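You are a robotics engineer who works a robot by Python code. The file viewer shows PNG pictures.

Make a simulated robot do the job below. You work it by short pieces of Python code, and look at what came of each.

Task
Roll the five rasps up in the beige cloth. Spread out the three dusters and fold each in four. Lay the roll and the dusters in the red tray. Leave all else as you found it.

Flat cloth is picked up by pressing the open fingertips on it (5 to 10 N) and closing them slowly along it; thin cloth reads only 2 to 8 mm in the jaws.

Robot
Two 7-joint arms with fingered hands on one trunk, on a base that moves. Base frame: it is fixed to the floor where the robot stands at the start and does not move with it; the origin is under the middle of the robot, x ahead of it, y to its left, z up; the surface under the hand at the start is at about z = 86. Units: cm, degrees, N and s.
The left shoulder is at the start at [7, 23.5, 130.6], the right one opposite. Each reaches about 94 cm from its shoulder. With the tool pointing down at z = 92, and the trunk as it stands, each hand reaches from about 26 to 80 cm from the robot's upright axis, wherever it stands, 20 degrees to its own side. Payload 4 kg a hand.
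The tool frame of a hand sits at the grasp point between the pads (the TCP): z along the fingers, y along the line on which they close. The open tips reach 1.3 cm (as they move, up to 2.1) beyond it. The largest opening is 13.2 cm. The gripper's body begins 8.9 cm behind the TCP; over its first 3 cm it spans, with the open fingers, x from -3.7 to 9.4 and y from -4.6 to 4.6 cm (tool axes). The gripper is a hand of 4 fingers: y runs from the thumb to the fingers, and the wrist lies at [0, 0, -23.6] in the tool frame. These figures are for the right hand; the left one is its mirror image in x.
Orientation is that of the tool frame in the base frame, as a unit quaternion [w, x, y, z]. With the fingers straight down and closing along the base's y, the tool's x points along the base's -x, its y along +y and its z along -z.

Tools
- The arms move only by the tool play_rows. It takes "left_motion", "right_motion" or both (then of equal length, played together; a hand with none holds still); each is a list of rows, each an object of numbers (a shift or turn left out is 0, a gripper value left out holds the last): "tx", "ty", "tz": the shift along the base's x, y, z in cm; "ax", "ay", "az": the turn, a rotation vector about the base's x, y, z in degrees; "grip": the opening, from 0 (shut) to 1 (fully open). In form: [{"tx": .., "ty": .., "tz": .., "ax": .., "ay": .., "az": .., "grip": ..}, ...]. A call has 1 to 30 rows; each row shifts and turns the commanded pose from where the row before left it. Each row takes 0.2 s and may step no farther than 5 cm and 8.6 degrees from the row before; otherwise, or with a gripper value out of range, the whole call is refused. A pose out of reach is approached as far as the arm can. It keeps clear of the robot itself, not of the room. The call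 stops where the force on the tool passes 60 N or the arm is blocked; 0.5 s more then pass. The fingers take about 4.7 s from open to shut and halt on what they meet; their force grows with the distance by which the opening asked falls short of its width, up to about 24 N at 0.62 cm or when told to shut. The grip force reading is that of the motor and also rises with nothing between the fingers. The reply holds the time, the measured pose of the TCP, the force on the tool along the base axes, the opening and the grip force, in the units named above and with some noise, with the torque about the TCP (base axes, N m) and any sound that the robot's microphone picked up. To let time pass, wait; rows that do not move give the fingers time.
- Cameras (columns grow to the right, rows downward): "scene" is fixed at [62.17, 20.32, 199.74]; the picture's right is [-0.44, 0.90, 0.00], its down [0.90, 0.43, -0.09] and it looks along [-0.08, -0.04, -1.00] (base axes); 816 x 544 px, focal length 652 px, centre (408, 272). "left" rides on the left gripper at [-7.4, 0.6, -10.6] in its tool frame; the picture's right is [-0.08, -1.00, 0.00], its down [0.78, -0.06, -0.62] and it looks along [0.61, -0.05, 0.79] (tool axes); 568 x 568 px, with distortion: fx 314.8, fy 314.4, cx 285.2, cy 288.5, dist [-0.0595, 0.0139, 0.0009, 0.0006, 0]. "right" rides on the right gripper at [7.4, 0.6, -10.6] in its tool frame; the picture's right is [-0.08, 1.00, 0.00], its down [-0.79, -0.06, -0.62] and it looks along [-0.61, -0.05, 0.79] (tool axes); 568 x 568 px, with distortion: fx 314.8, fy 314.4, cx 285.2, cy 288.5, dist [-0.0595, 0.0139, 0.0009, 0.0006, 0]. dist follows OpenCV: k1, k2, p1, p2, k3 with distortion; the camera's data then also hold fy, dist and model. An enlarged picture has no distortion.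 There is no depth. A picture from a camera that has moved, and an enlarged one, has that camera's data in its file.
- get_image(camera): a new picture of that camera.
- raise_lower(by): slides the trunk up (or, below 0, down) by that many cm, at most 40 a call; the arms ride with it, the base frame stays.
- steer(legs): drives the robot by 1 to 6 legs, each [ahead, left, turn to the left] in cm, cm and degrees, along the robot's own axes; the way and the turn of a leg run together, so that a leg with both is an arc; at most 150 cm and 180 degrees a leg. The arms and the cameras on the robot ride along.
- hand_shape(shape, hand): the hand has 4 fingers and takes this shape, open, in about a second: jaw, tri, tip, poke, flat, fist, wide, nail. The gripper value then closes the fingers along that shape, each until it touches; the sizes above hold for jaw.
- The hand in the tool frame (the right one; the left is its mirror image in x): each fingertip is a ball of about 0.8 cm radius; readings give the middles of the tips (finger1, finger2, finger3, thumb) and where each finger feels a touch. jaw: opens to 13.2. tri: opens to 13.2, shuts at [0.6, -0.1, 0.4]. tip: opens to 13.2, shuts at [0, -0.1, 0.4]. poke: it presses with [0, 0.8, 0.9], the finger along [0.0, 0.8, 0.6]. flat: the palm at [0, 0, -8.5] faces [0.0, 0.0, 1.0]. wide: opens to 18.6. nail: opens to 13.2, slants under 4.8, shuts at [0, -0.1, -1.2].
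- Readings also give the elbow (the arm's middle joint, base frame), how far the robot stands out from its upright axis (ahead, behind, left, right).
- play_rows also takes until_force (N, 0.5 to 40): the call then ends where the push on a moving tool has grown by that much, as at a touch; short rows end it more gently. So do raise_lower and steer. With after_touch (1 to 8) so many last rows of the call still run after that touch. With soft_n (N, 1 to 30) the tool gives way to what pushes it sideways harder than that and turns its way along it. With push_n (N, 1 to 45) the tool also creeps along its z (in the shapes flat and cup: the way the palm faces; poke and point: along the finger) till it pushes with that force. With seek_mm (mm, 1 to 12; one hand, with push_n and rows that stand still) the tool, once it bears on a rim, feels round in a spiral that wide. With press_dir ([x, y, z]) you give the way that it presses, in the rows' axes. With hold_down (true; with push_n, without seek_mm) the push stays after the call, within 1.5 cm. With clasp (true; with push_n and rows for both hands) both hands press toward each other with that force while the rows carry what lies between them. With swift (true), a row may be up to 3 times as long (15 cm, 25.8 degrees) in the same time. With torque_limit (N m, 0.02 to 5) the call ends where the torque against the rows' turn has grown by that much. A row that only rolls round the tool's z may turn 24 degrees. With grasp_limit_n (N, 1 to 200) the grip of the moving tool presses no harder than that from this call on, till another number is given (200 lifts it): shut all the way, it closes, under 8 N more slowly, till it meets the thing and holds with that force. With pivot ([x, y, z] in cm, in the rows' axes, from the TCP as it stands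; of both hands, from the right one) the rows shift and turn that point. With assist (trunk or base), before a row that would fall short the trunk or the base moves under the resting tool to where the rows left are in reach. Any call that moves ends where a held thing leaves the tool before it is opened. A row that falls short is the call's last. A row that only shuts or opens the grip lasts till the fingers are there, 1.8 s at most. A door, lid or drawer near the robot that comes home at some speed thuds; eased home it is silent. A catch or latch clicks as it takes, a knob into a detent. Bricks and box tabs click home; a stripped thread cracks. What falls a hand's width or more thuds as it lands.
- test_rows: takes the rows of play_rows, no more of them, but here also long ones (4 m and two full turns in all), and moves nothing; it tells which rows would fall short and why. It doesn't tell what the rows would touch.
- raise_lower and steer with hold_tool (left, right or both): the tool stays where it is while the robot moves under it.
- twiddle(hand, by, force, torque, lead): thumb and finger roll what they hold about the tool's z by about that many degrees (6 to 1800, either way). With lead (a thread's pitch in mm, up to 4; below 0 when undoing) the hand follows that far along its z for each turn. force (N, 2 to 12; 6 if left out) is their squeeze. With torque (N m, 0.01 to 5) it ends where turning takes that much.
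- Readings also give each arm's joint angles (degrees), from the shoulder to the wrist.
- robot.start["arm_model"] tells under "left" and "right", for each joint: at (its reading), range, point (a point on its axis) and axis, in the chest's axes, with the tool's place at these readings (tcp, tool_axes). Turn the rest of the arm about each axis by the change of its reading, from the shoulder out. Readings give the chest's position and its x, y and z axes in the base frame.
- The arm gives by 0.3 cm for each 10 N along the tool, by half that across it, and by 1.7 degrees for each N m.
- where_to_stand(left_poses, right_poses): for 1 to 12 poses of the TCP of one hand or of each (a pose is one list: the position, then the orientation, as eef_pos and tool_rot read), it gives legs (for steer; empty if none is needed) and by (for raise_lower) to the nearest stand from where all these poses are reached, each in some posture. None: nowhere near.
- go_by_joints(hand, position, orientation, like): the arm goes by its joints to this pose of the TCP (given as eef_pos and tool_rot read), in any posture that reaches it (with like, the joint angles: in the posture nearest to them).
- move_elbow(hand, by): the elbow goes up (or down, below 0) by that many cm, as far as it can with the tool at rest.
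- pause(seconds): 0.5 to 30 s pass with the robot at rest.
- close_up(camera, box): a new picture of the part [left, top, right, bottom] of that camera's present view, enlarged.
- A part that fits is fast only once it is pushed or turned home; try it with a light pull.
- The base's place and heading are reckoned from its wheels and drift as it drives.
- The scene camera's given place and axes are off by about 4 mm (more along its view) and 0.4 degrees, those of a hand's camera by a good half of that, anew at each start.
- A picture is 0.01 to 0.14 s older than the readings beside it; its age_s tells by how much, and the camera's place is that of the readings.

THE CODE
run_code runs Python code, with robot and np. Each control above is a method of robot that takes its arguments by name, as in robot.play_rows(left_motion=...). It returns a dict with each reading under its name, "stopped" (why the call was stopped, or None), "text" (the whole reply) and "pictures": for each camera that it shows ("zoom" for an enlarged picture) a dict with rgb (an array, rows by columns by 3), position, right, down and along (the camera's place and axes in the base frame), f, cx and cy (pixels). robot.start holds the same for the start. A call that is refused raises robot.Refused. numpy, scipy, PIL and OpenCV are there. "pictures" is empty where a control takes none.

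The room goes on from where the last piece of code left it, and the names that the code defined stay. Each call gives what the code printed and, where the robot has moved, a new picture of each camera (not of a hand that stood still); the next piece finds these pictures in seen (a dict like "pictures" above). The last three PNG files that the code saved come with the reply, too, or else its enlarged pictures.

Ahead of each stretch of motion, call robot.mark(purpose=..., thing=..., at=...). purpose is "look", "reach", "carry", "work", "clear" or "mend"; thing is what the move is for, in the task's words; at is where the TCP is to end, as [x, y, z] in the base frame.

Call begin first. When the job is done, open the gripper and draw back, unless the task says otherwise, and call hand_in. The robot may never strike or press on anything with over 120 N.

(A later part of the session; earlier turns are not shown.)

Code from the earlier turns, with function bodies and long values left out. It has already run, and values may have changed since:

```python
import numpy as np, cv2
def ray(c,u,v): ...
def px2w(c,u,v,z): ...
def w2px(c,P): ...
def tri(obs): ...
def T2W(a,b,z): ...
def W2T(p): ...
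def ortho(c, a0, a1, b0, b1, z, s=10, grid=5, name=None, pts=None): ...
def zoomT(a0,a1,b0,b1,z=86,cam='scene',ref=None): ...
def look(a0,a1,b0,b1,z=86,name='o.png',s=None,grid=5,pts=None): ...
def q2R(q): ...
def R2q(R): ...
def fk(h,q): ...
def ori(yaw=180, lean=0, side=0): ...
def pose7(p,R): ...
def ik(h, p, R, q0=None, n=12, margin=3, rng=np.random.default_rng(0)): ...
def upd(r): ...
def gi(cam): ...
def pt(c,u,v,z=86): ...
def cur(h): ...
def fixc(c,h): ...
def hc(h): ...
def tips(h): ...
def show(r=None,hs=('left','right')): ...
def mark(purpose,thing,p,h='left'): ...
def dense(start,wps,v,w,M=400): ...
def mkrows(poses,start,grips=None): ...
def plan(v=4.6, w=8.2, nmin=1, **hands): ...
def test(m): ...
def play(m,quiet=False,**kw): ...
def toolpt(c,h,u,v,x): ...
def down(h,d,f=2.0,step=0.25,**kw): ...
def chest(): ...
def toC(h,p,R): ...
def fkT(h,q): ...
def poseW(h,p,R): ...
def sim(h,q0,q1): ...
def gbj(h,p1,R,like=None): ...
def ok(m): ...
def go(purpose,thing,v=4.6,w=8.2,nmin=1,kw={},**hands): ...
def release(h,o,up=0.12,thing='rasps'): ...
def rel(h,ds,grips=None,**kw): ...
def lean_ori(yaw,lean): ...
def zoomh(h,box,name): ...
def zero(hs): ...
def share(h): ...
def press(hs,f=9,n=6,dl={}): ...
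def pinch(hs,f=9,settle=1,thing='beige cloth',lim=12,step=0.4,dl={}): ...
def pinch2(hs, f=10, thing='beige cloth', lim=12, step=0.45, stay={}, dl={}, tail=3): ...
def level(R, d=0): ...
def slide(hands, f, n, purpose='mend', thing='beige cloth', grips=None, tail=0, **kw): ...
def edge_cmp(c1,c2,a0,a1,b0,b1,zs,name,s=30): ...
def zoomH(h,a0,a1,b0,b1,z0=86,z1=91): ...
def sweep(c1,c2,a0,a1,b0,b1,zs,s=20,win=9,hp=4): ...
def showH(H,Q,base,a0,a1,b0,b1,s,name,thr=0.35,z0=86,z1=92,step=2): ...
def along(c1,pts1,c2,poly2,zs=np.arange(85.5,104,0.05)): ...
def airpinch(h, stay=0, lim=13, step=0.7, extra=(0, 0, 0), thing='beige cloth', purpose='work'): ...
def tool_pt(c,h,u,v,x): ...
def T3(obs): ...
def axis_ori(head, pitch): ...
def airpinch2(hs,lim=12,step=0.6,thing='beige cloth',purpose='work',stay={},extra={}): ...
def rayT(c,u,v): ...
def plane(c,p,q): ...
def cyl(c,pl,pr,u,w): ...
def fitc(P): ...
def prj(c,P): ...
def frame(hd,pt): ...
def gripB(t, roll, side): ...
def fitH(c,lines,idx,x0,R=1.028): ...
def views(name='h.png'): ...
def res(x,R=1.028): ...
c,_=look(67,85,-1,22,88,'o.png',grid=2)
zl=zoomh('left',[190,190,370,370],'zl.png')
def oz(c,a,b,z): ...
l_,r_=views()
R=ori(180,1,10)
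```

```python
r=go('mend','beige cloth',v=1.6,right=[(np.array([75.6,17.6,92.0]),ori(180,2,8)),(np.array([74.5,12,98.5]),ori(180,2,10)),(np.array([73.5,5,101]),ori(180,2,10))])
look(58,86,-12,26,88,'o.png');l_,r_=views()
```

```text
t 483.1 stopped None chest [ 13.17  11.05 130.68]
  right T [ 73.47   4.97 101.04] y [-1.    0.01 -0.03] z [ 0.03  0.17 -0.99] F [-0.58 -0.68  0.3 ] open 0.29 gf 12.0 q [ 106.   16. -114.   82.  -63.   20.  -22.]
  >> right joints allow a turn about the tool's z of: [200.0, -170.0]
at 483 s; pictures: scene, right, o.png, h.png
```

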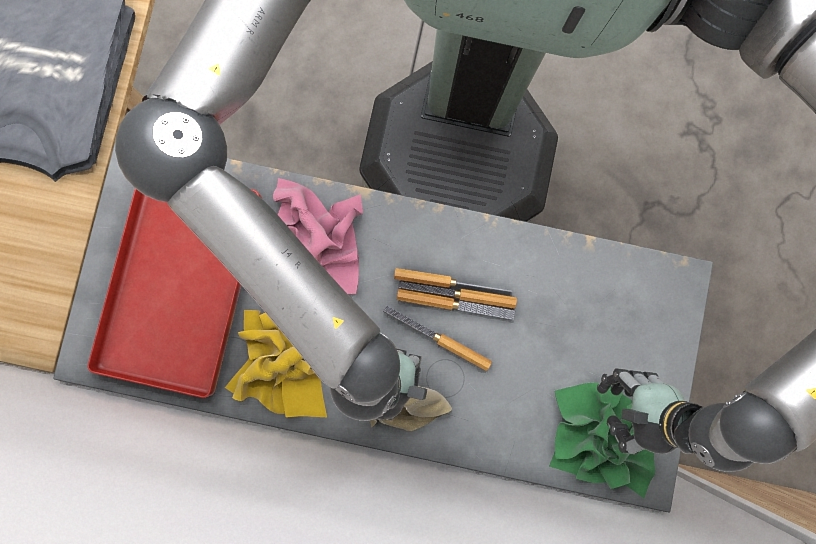

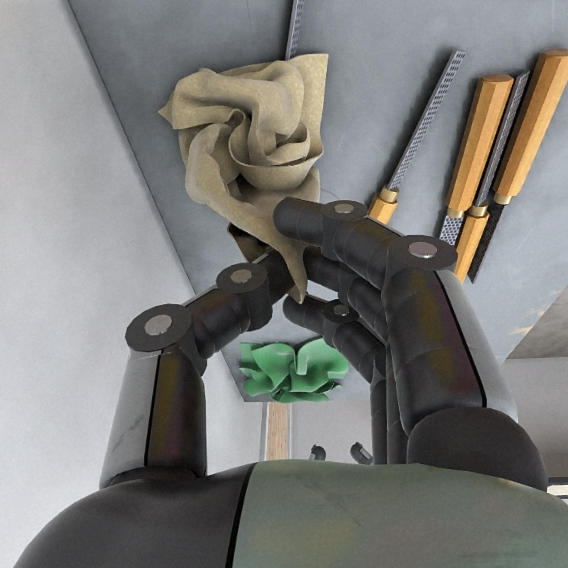

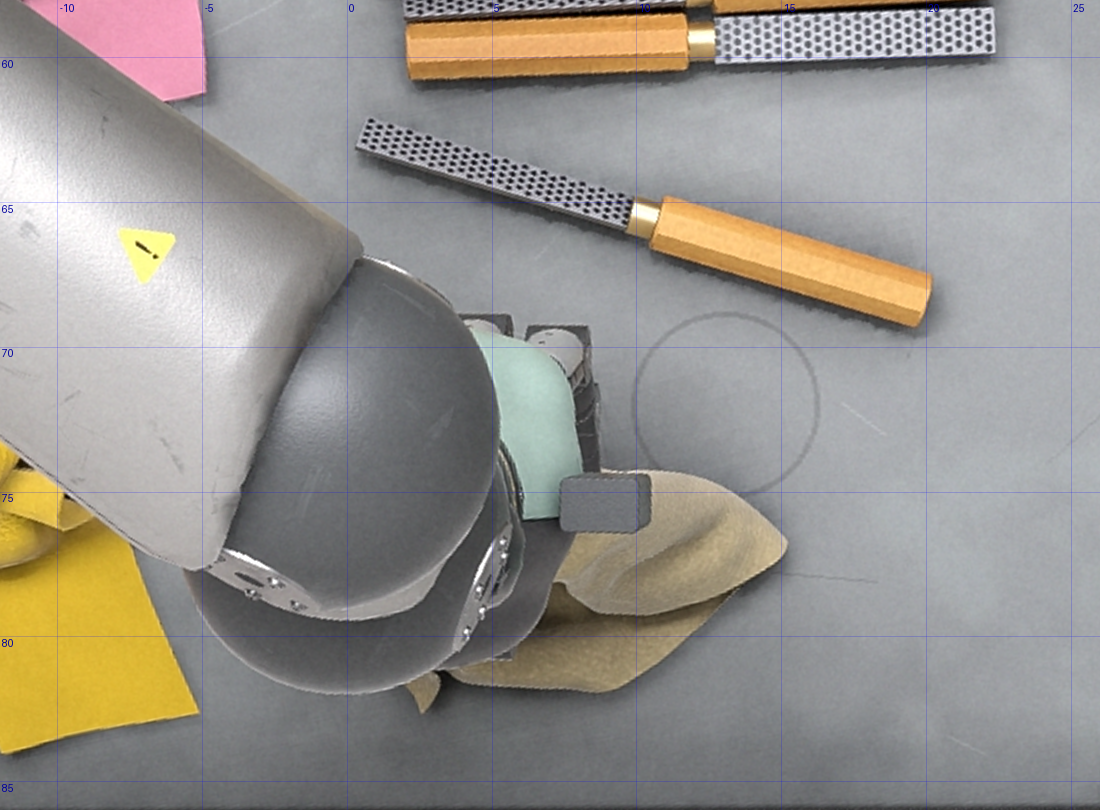

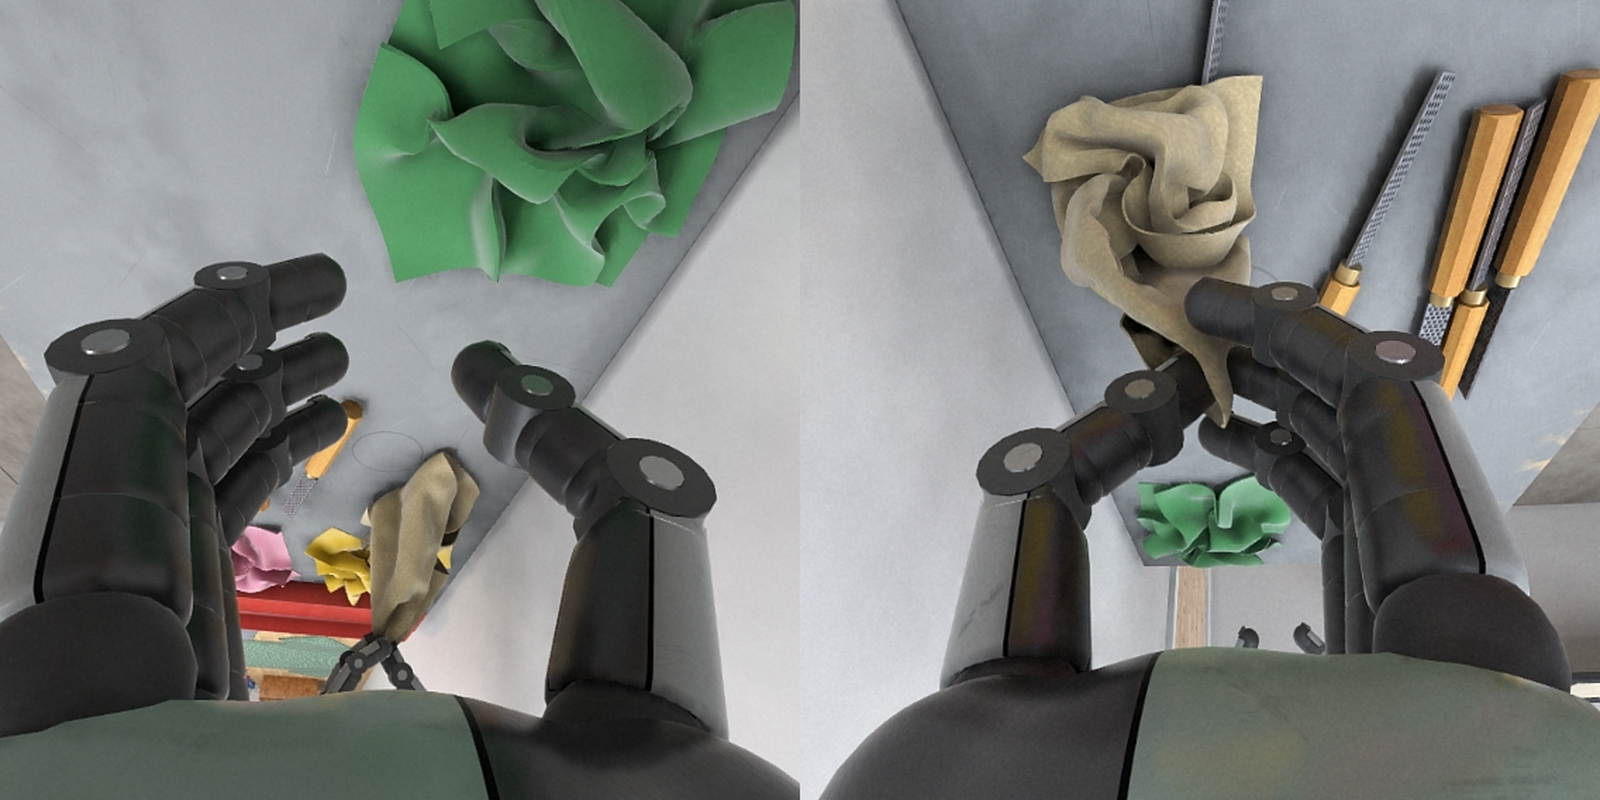

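```python
zl=zoomh('left',[215,305,375,465],'zl.png')
zr=zoomh('right',[140,30,400,290],'zr.png')
```

```text
at 483 s; pictures: zl.png, zr.png
```

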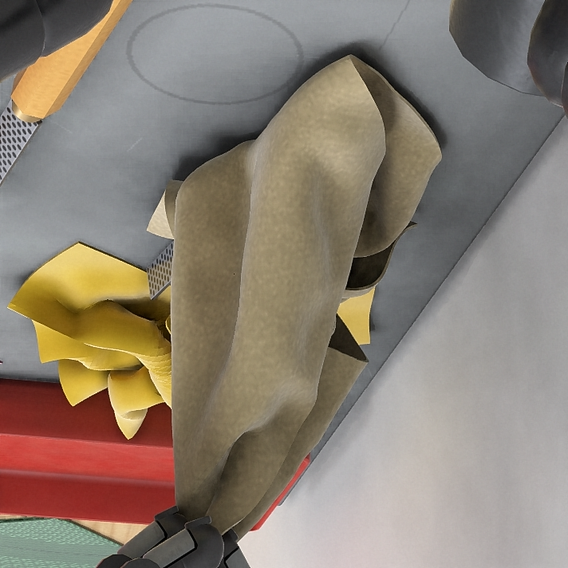

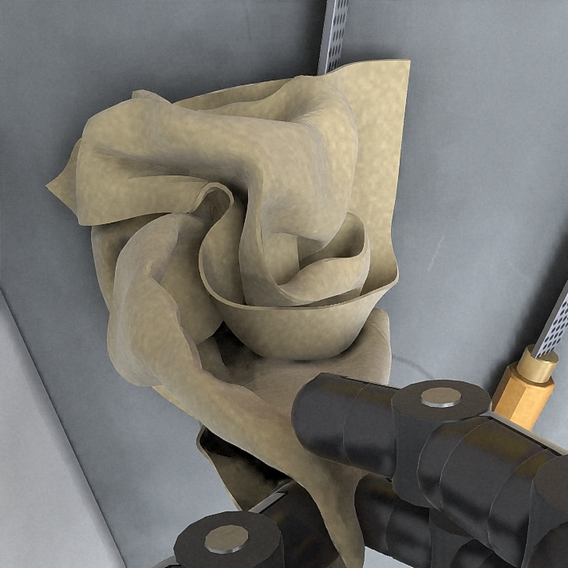

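```python
r=go('mend','beige cloth',v=1.6,right=[(np.array([69,3,104.0]),ori(180,2,10)),(np.array([64,1,105]),ori(180,2,12))])
look(58,86,-12,26,88,'o.png');l_,r_=views();zl=zoomh('left',[175,275,375,475],'zl.png')
```

```text
t 485.5 stopped None chest [ 13.08  10.98 130.67]
  right T [ 63.99   0.97 105.  ] y [-1.    0.   -0.04] z [ 0.04  0.21 -0.98] F [-0.94 -0.49  0.2 ] open 0.24 gf 11.6 q [ 111.   33. -108.  109.  -66.   15.  -12.]
  >> right joints allow a turn about the tool's z of: [190.0, -170.0]
at 486 s; pictures: scene, right, o.png, h.png, zl.png
```

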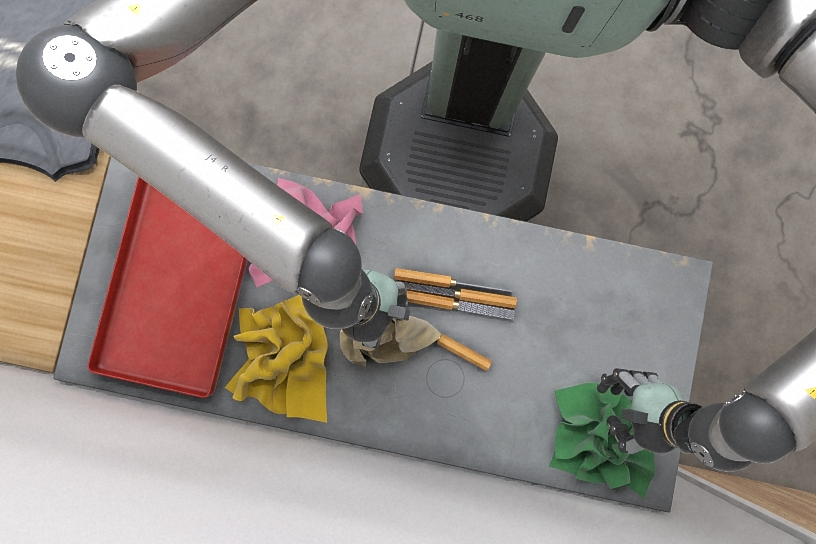

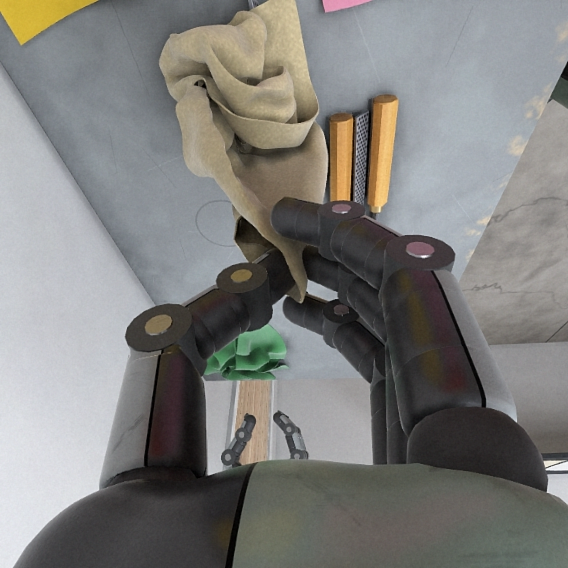

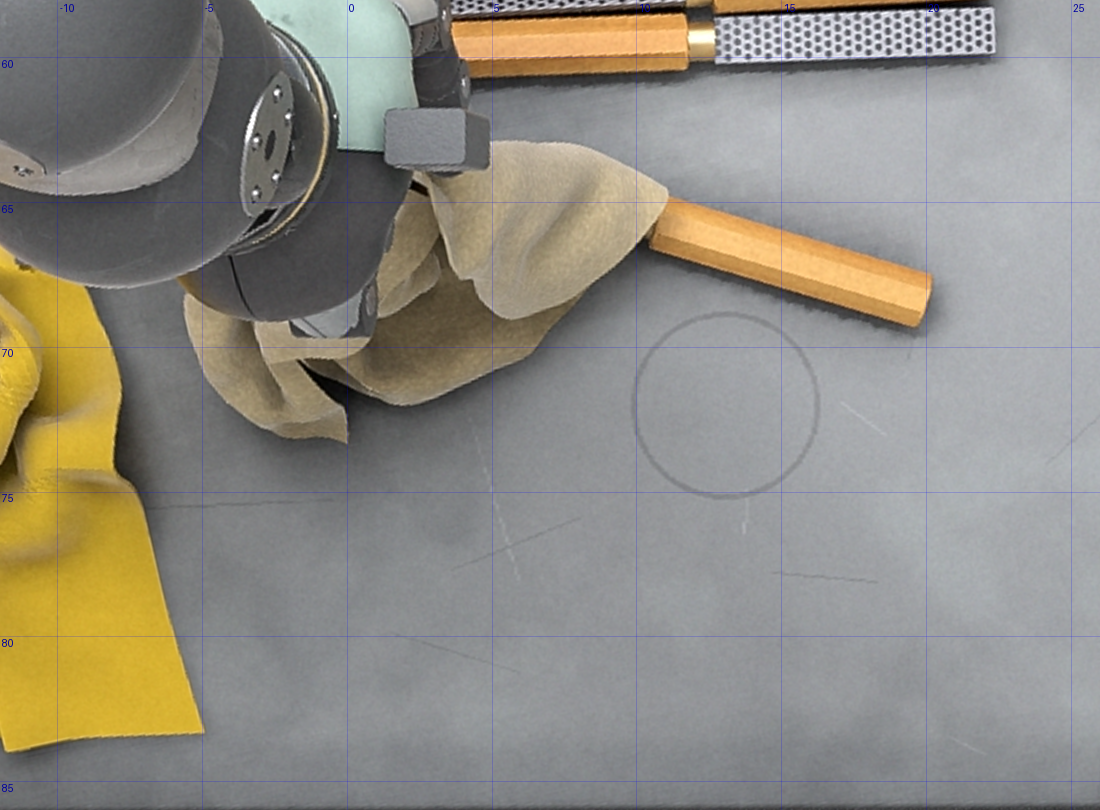

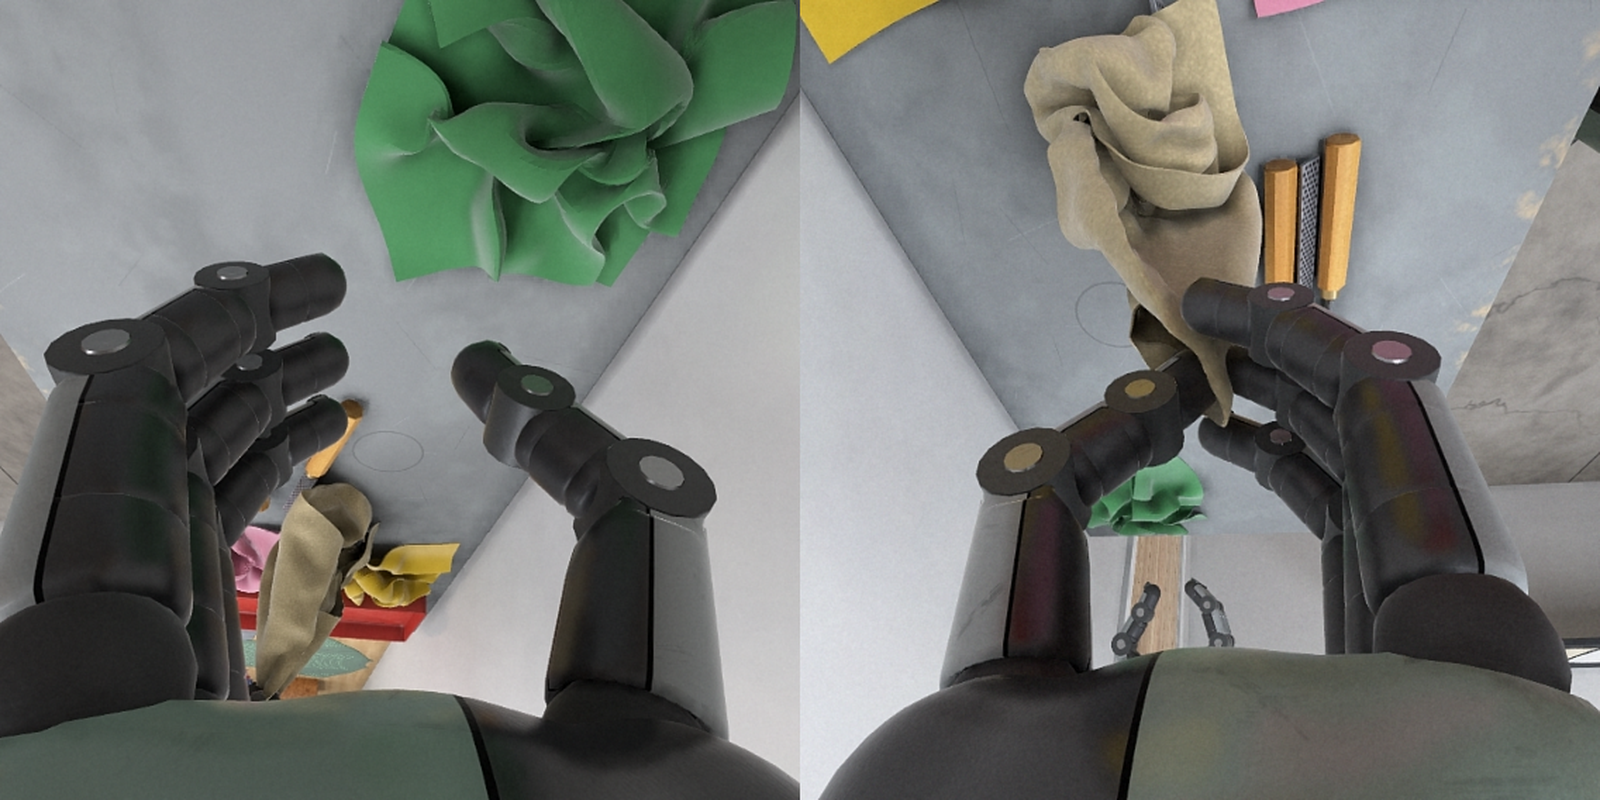

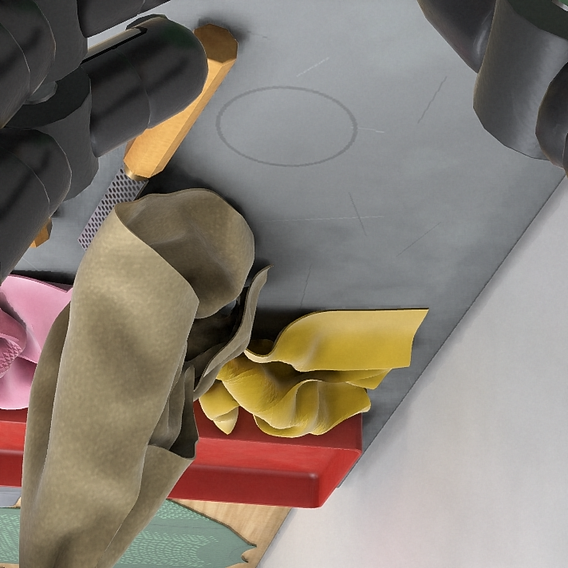

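```python
r=go('mend','beige cloth',v=2.5,right=[(np.array([68,7,107.0]),ori(180,2,12)),(np.array([76,10,106]),ori(180,3,14)),(np.array([77,7,102.5]),ori(180,3,16)),(np.array([77,-2,98.5]),ori(180,3,22))],left=[(np.array([74,30,99.]),ori(182,0,-20),3)])
look(58,86,-12,26,88,'o.png');l_,r_=views();zl=zoomh('left',[175,205,395,425],'zl.png')
```

```text
t 489.7 stopped None chest [ 13.17  10.99 130.58]
  right T [76.98 -2.02 98.43] y [-1.    0.01 -0.05] z [ 0.05  0.37 -0.93] F [-0.68 -0.25  0.5 ] open 0.24 gf 12.0 q [ 101.   30. -115.   80.  -52.   24.  -34.]
  left T [74.03 30.11 99.03] y [-1.   -0.04  0.01] z [ 0.   -0.34 -0.94] F [-0.17  0.14  0.1 ] open 2.98 gf 0.1 q [ 106.   39. -120.   85.  -56.   27.  -38.]
  >> left joints allow a turn about the tool's z of: [140.0, -220.0] | right joints allow a turn about the tool's z of: [220.0, -150.0]
at 490 s; pictures: scene, right, left, o.png, h.png, zl.png
```

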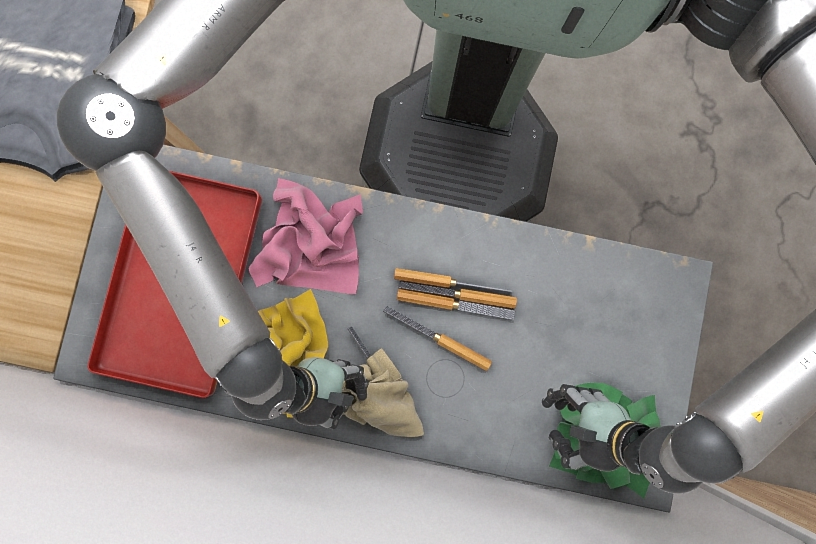

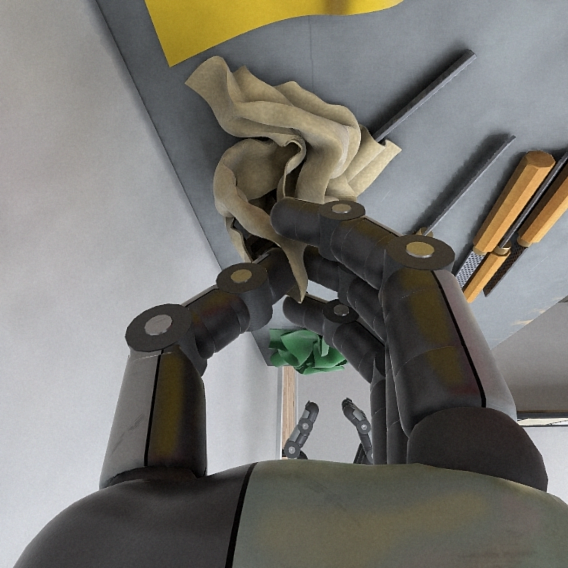

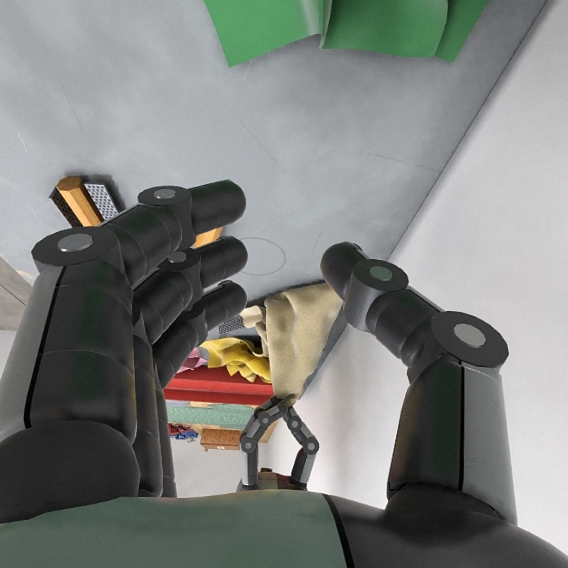

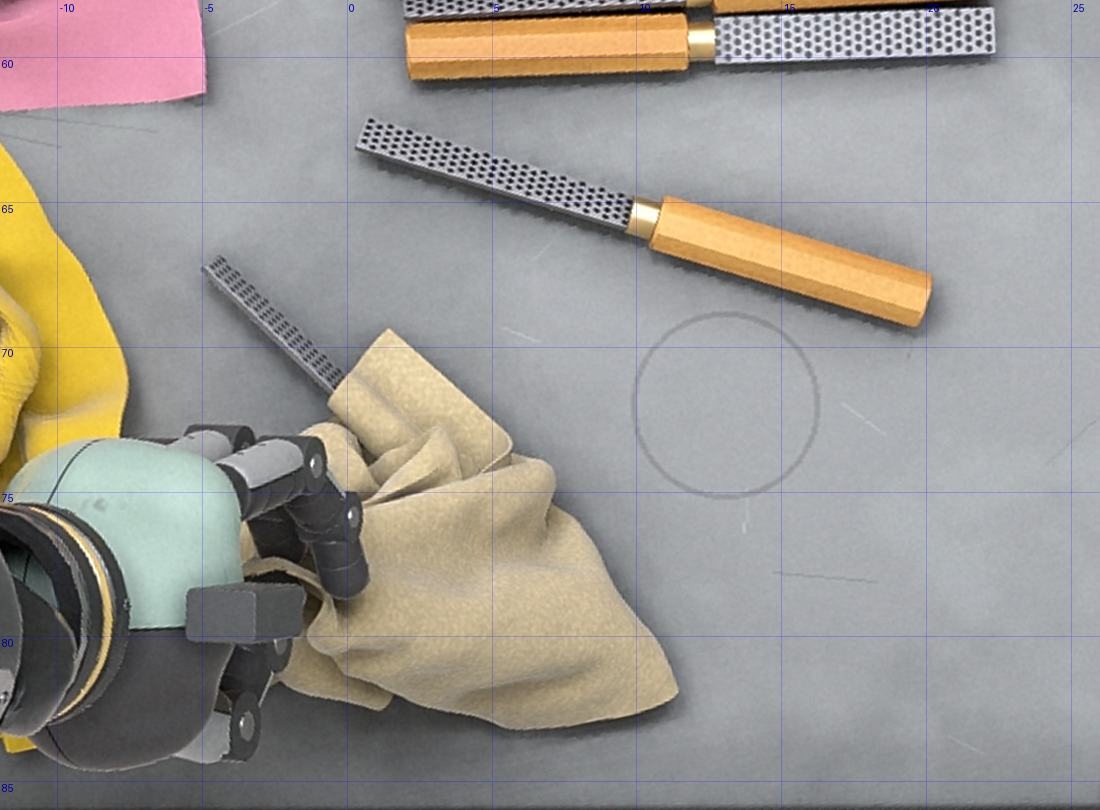

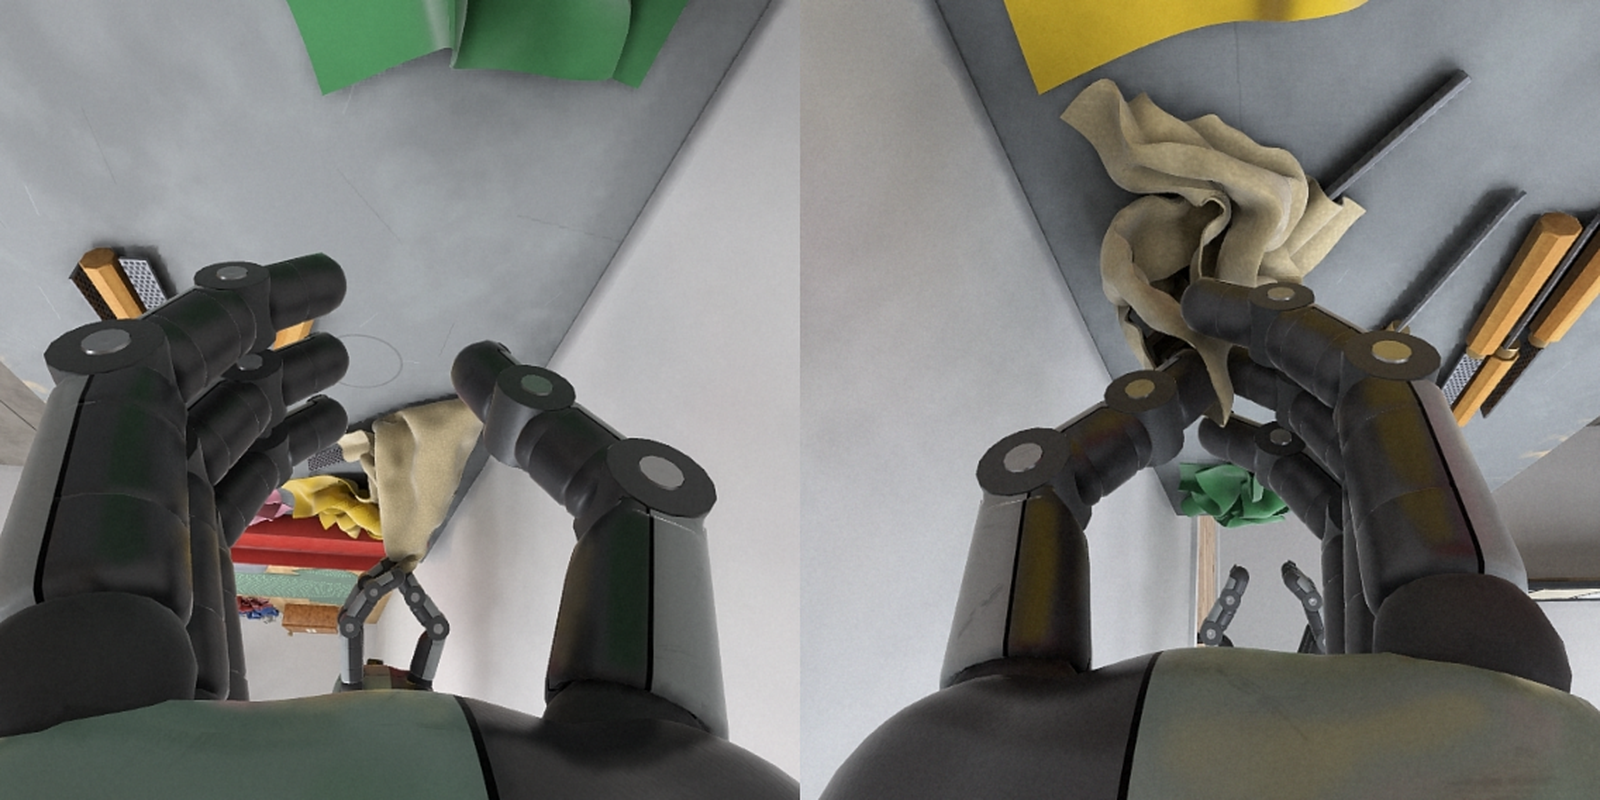

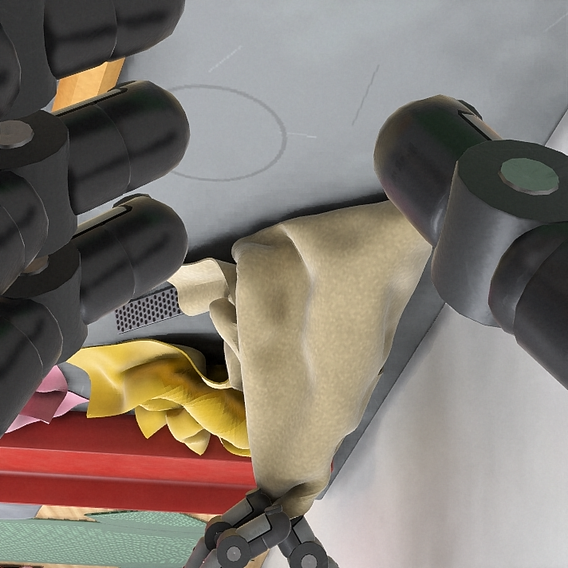

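```python
R0=ori(180,3,22)
r=go('mend','beige cloth',v=2.5,right=[(np.array([76.8,-4.6,94.0]),R0)])
R=ori(134,0,0)
r=go('mend','rasp stuck in the cloth',v=2.5,w=7,nmin=12,right=[(np.array([76.8,-4.7,94.1]),R0,2.5),(np.array([76,-7,97.0]),ori(175,2,18),2.8),(np.array([70,-5,97.0]),ori(145,0,5),2.6),(np.array([68.9,-2.9,92.0]),R,2.6)])
look(58,86,-12,26,88,'o.png');zr=zoomh('right',[150,40,430,320],'zr.png')
```

```text
t 491.5 stopped None chest [ 13.17  10.95 130.58]
  right T [76.85 -4.52 94.09] y [-1.    0.01 -0.05] z [ 0.05  0.37 -0.93] F [-0.36 -0.63  0.8 ] open 0.24 gf 11.9 q [  97.   32. -117.   78.  -49.   22.  -37.]
  >> right joints allow a turn about the tool's z of: [230.0, -150.0]
t 494.4 stopped None chest [ 13.16  11.   130.6 ]
  right T [68.87 -2.89 92.02] y [-0.7   0.72 -0.  ] z [ 0.  0. -1.] F [-0.46 -0.2   0.6 ] open 2.65 gf 0.1 q [  97.   23. -113.   89.  -70.    6.   22.]
  >> right joints allow a turn about the tool's z of: [150.0, -210.0]
at 494 s; pictures: scene, right, o.png, zr.png
```

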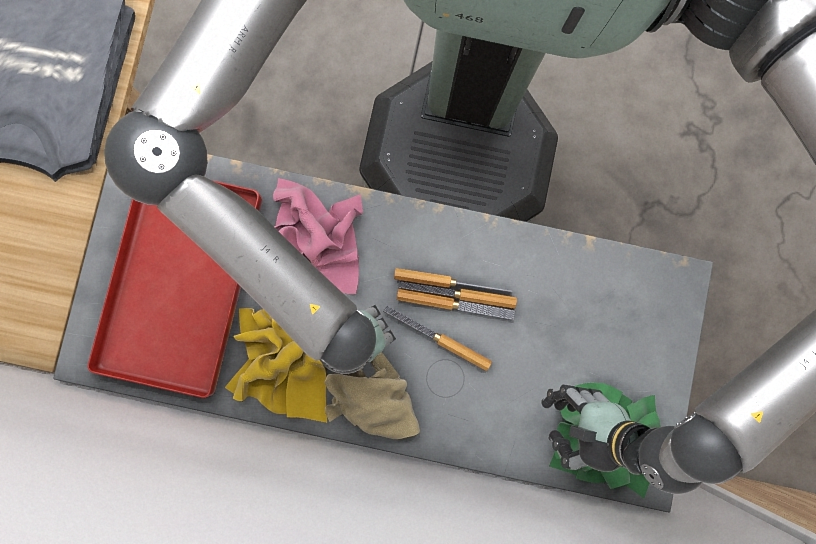

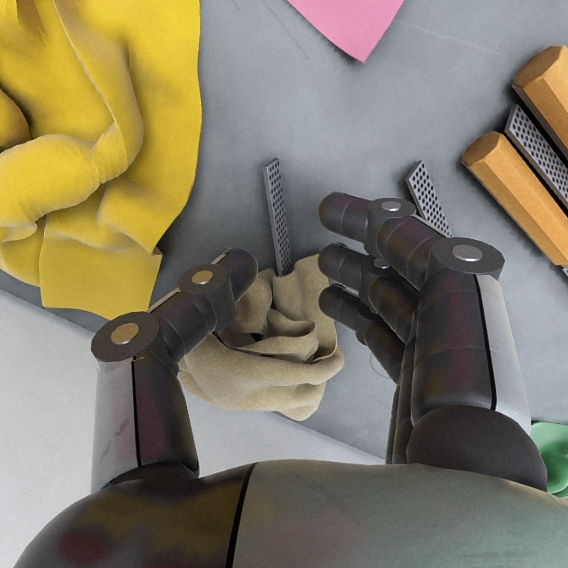

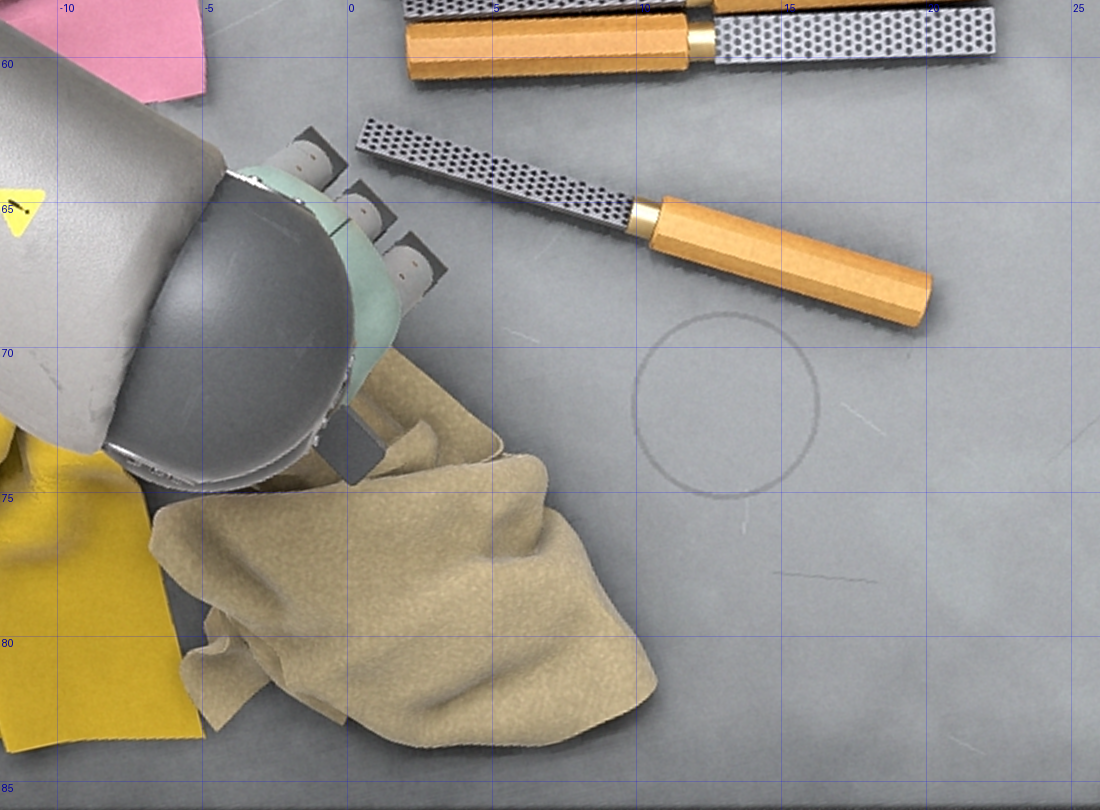

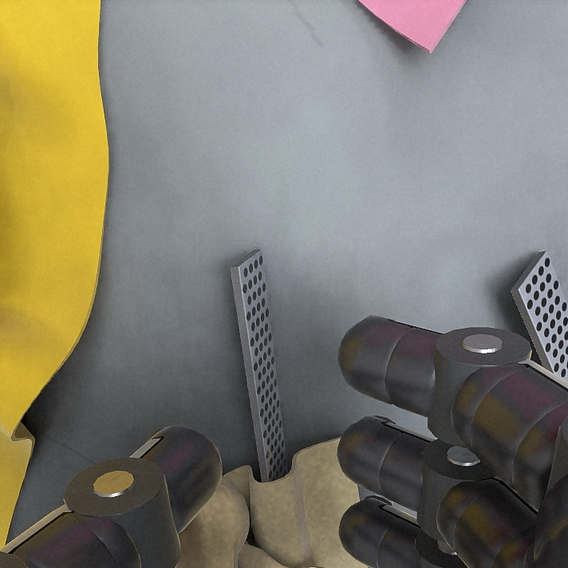

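```python
f_=lambda u_,v_,z_:np.round(W2T(px2w(zr,u_,v_,z_)),2)
print('bottom tip',f_(256,250,86.15),'top tip',f_(236,266,87.7),f_(236,266,88.0))
for z_ in (87.7,88.2,88.7): print(z_,'top at collar',f_(263,481,z_),'bottom',f_(286,470,z_-1.55))
print(np.round(tips('right'),2))
```

```text
bottom tip [67.   -5.17 86.15] top tip [67.22 -5.55 87.7 ] [67.14 -5.6  88.  ]
87.7 top at collar [71.71 -1.12 87.7 ] bottom [71.78 -0.13 86.15]
88.2 top at collar [71.42 -1.34 88.2 ] bottom [71.52 -0.36 86.65]
88.7 top at collar [71.13 -1.56 88.7 ] bottom [71.25 -0.59 87.15]
[[65.76 -2.93 91.55]
 [67.35 -1.38 91.55]
 [69.    0.18 91.53]
 [70.44 -4.49 91.77]]
at 494 s; pictures: none, as the robot has not moved
```

```python
R=ori(135.5,0,0)
r=go('mend','rasp stuck in the cloth',v=1.8,right=[(np.array([69.1,-3.25,87.7]),R,2.0)])
r=rel('right',[(0,0,0)]*6,[1.3,0,0,0,0,0],grasp_limit_n=20)
print(r['right_fingertips']);zr=zoomh('right',[170,130,410,370],'zr.png')
```

```text
t 495.6 stopped None chest [ 13.16  10.98 130.6 ]
  right T [69.1  -3.25 87.63] y [-0.71  0.7  -0.  ] z [-0. -0. -1.] F [-0.46 -0.61  0.8 ] open 1.97 gf 0.2 q [  92.   21. -115.   85.  -66.    4.   19.]
  >> right joints allow a turn about the tool's z of: [160.0, -200.0]
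t 498.1 stopped None chest [ 13.16  11.   130.6 ]
  right T [69.11 -3.24 87.64] y [-0.71  0.7  -0.  ] z [-0. -0. -1.] F [-0.8   0.09  0.9 ] open 0.46 gf 19.7 q [  92.   21. -115.   85.  -66.    4.   19.]
  >> left_mean force: [-0.54, 0.02, 0.07] | right_mean force: [-0.8, -0.33, 1.42] | right_touch: [[2.29, 0.28, 0.29], [0.02, 0.24, 0.36], [-2.32, 0.21, 0.4], [-0.02, -0.03, 0.23]] | right joints allow a turn about the tool's z of: [160.0, -200.0]
[[2.22, 0.81, 0.4], [-0.06, 0.78, 0.49], [-2.33, 0.79, 0.45], [-0.02, -0.55, -0.03]]
at 498 s; pictures: scene, right, zr.png
```

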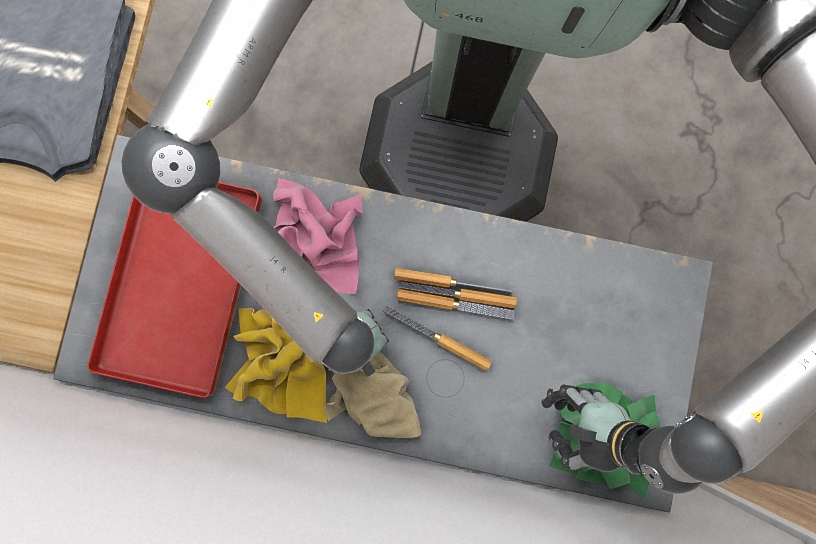

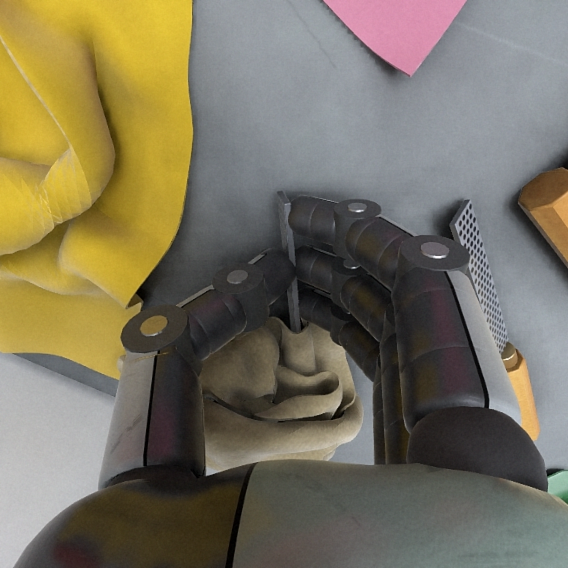

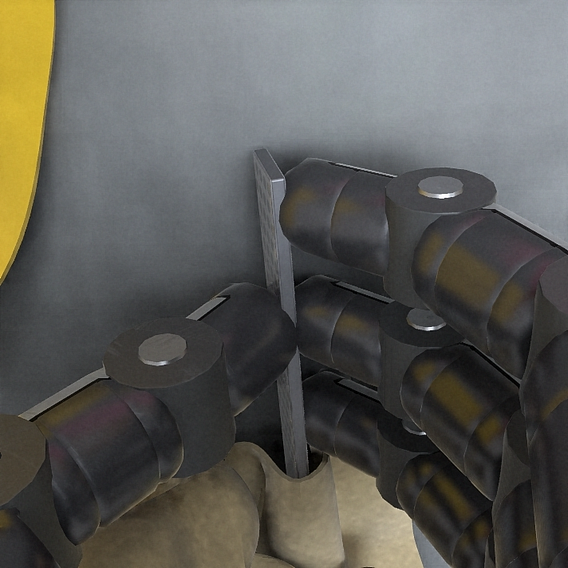

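```python
r=go('mend','rasp stuck in the cloth',v=1.8,w=6,right=[(np.array([70.5,-2.8,88.5]),ori(148,0,0)),(np.array([74.3,-1.5,88.4]),ori(178,0,0))],left=[(np.array([75,27,95.]),ori(181,0,-22),3)])
c,_=look(62,86,-8,24,88,'o.png');l_,r_=views();zl=zoomh('left',[175,185,395,405],'zl.png')
```

```text
t 501.1 stopped None chest [ 13.2   11.01 130.57]
  right T [74.3  -1.62 88.4 ] y [-1.    0.04  0.  ] z [ 0.  0. -1.] F [-0.51  0.02 -0.4 ] open 0.44 gf 20.4 q [  96.   12. -124.   71.  -60.   16.  -26.]
  left T [75.   26.96 94.98] y [-1.   -0.01  0.01] z [-0.   -0.38 -0.93] F [-0.51  0.02 -0.2 ] open 2.98 gf 0.1 q [ 100.   36. -119.   81.  -51.   26.  -38.]
  >> right_touch: [[2.36, 0.33, 0.37], [-0.03, 0.27, 0.41], [-2.31, 0.28, 0.38], [-0.03, -0.01, 0.15]] | left joints allow a turn about the tool's z of: [150.0, -230.0] | right joints allow a turn about the tool's z of: [210.0, -160.0]
at 501 s; pictures: scene, right, left, o.png, h.png, zl.png
```

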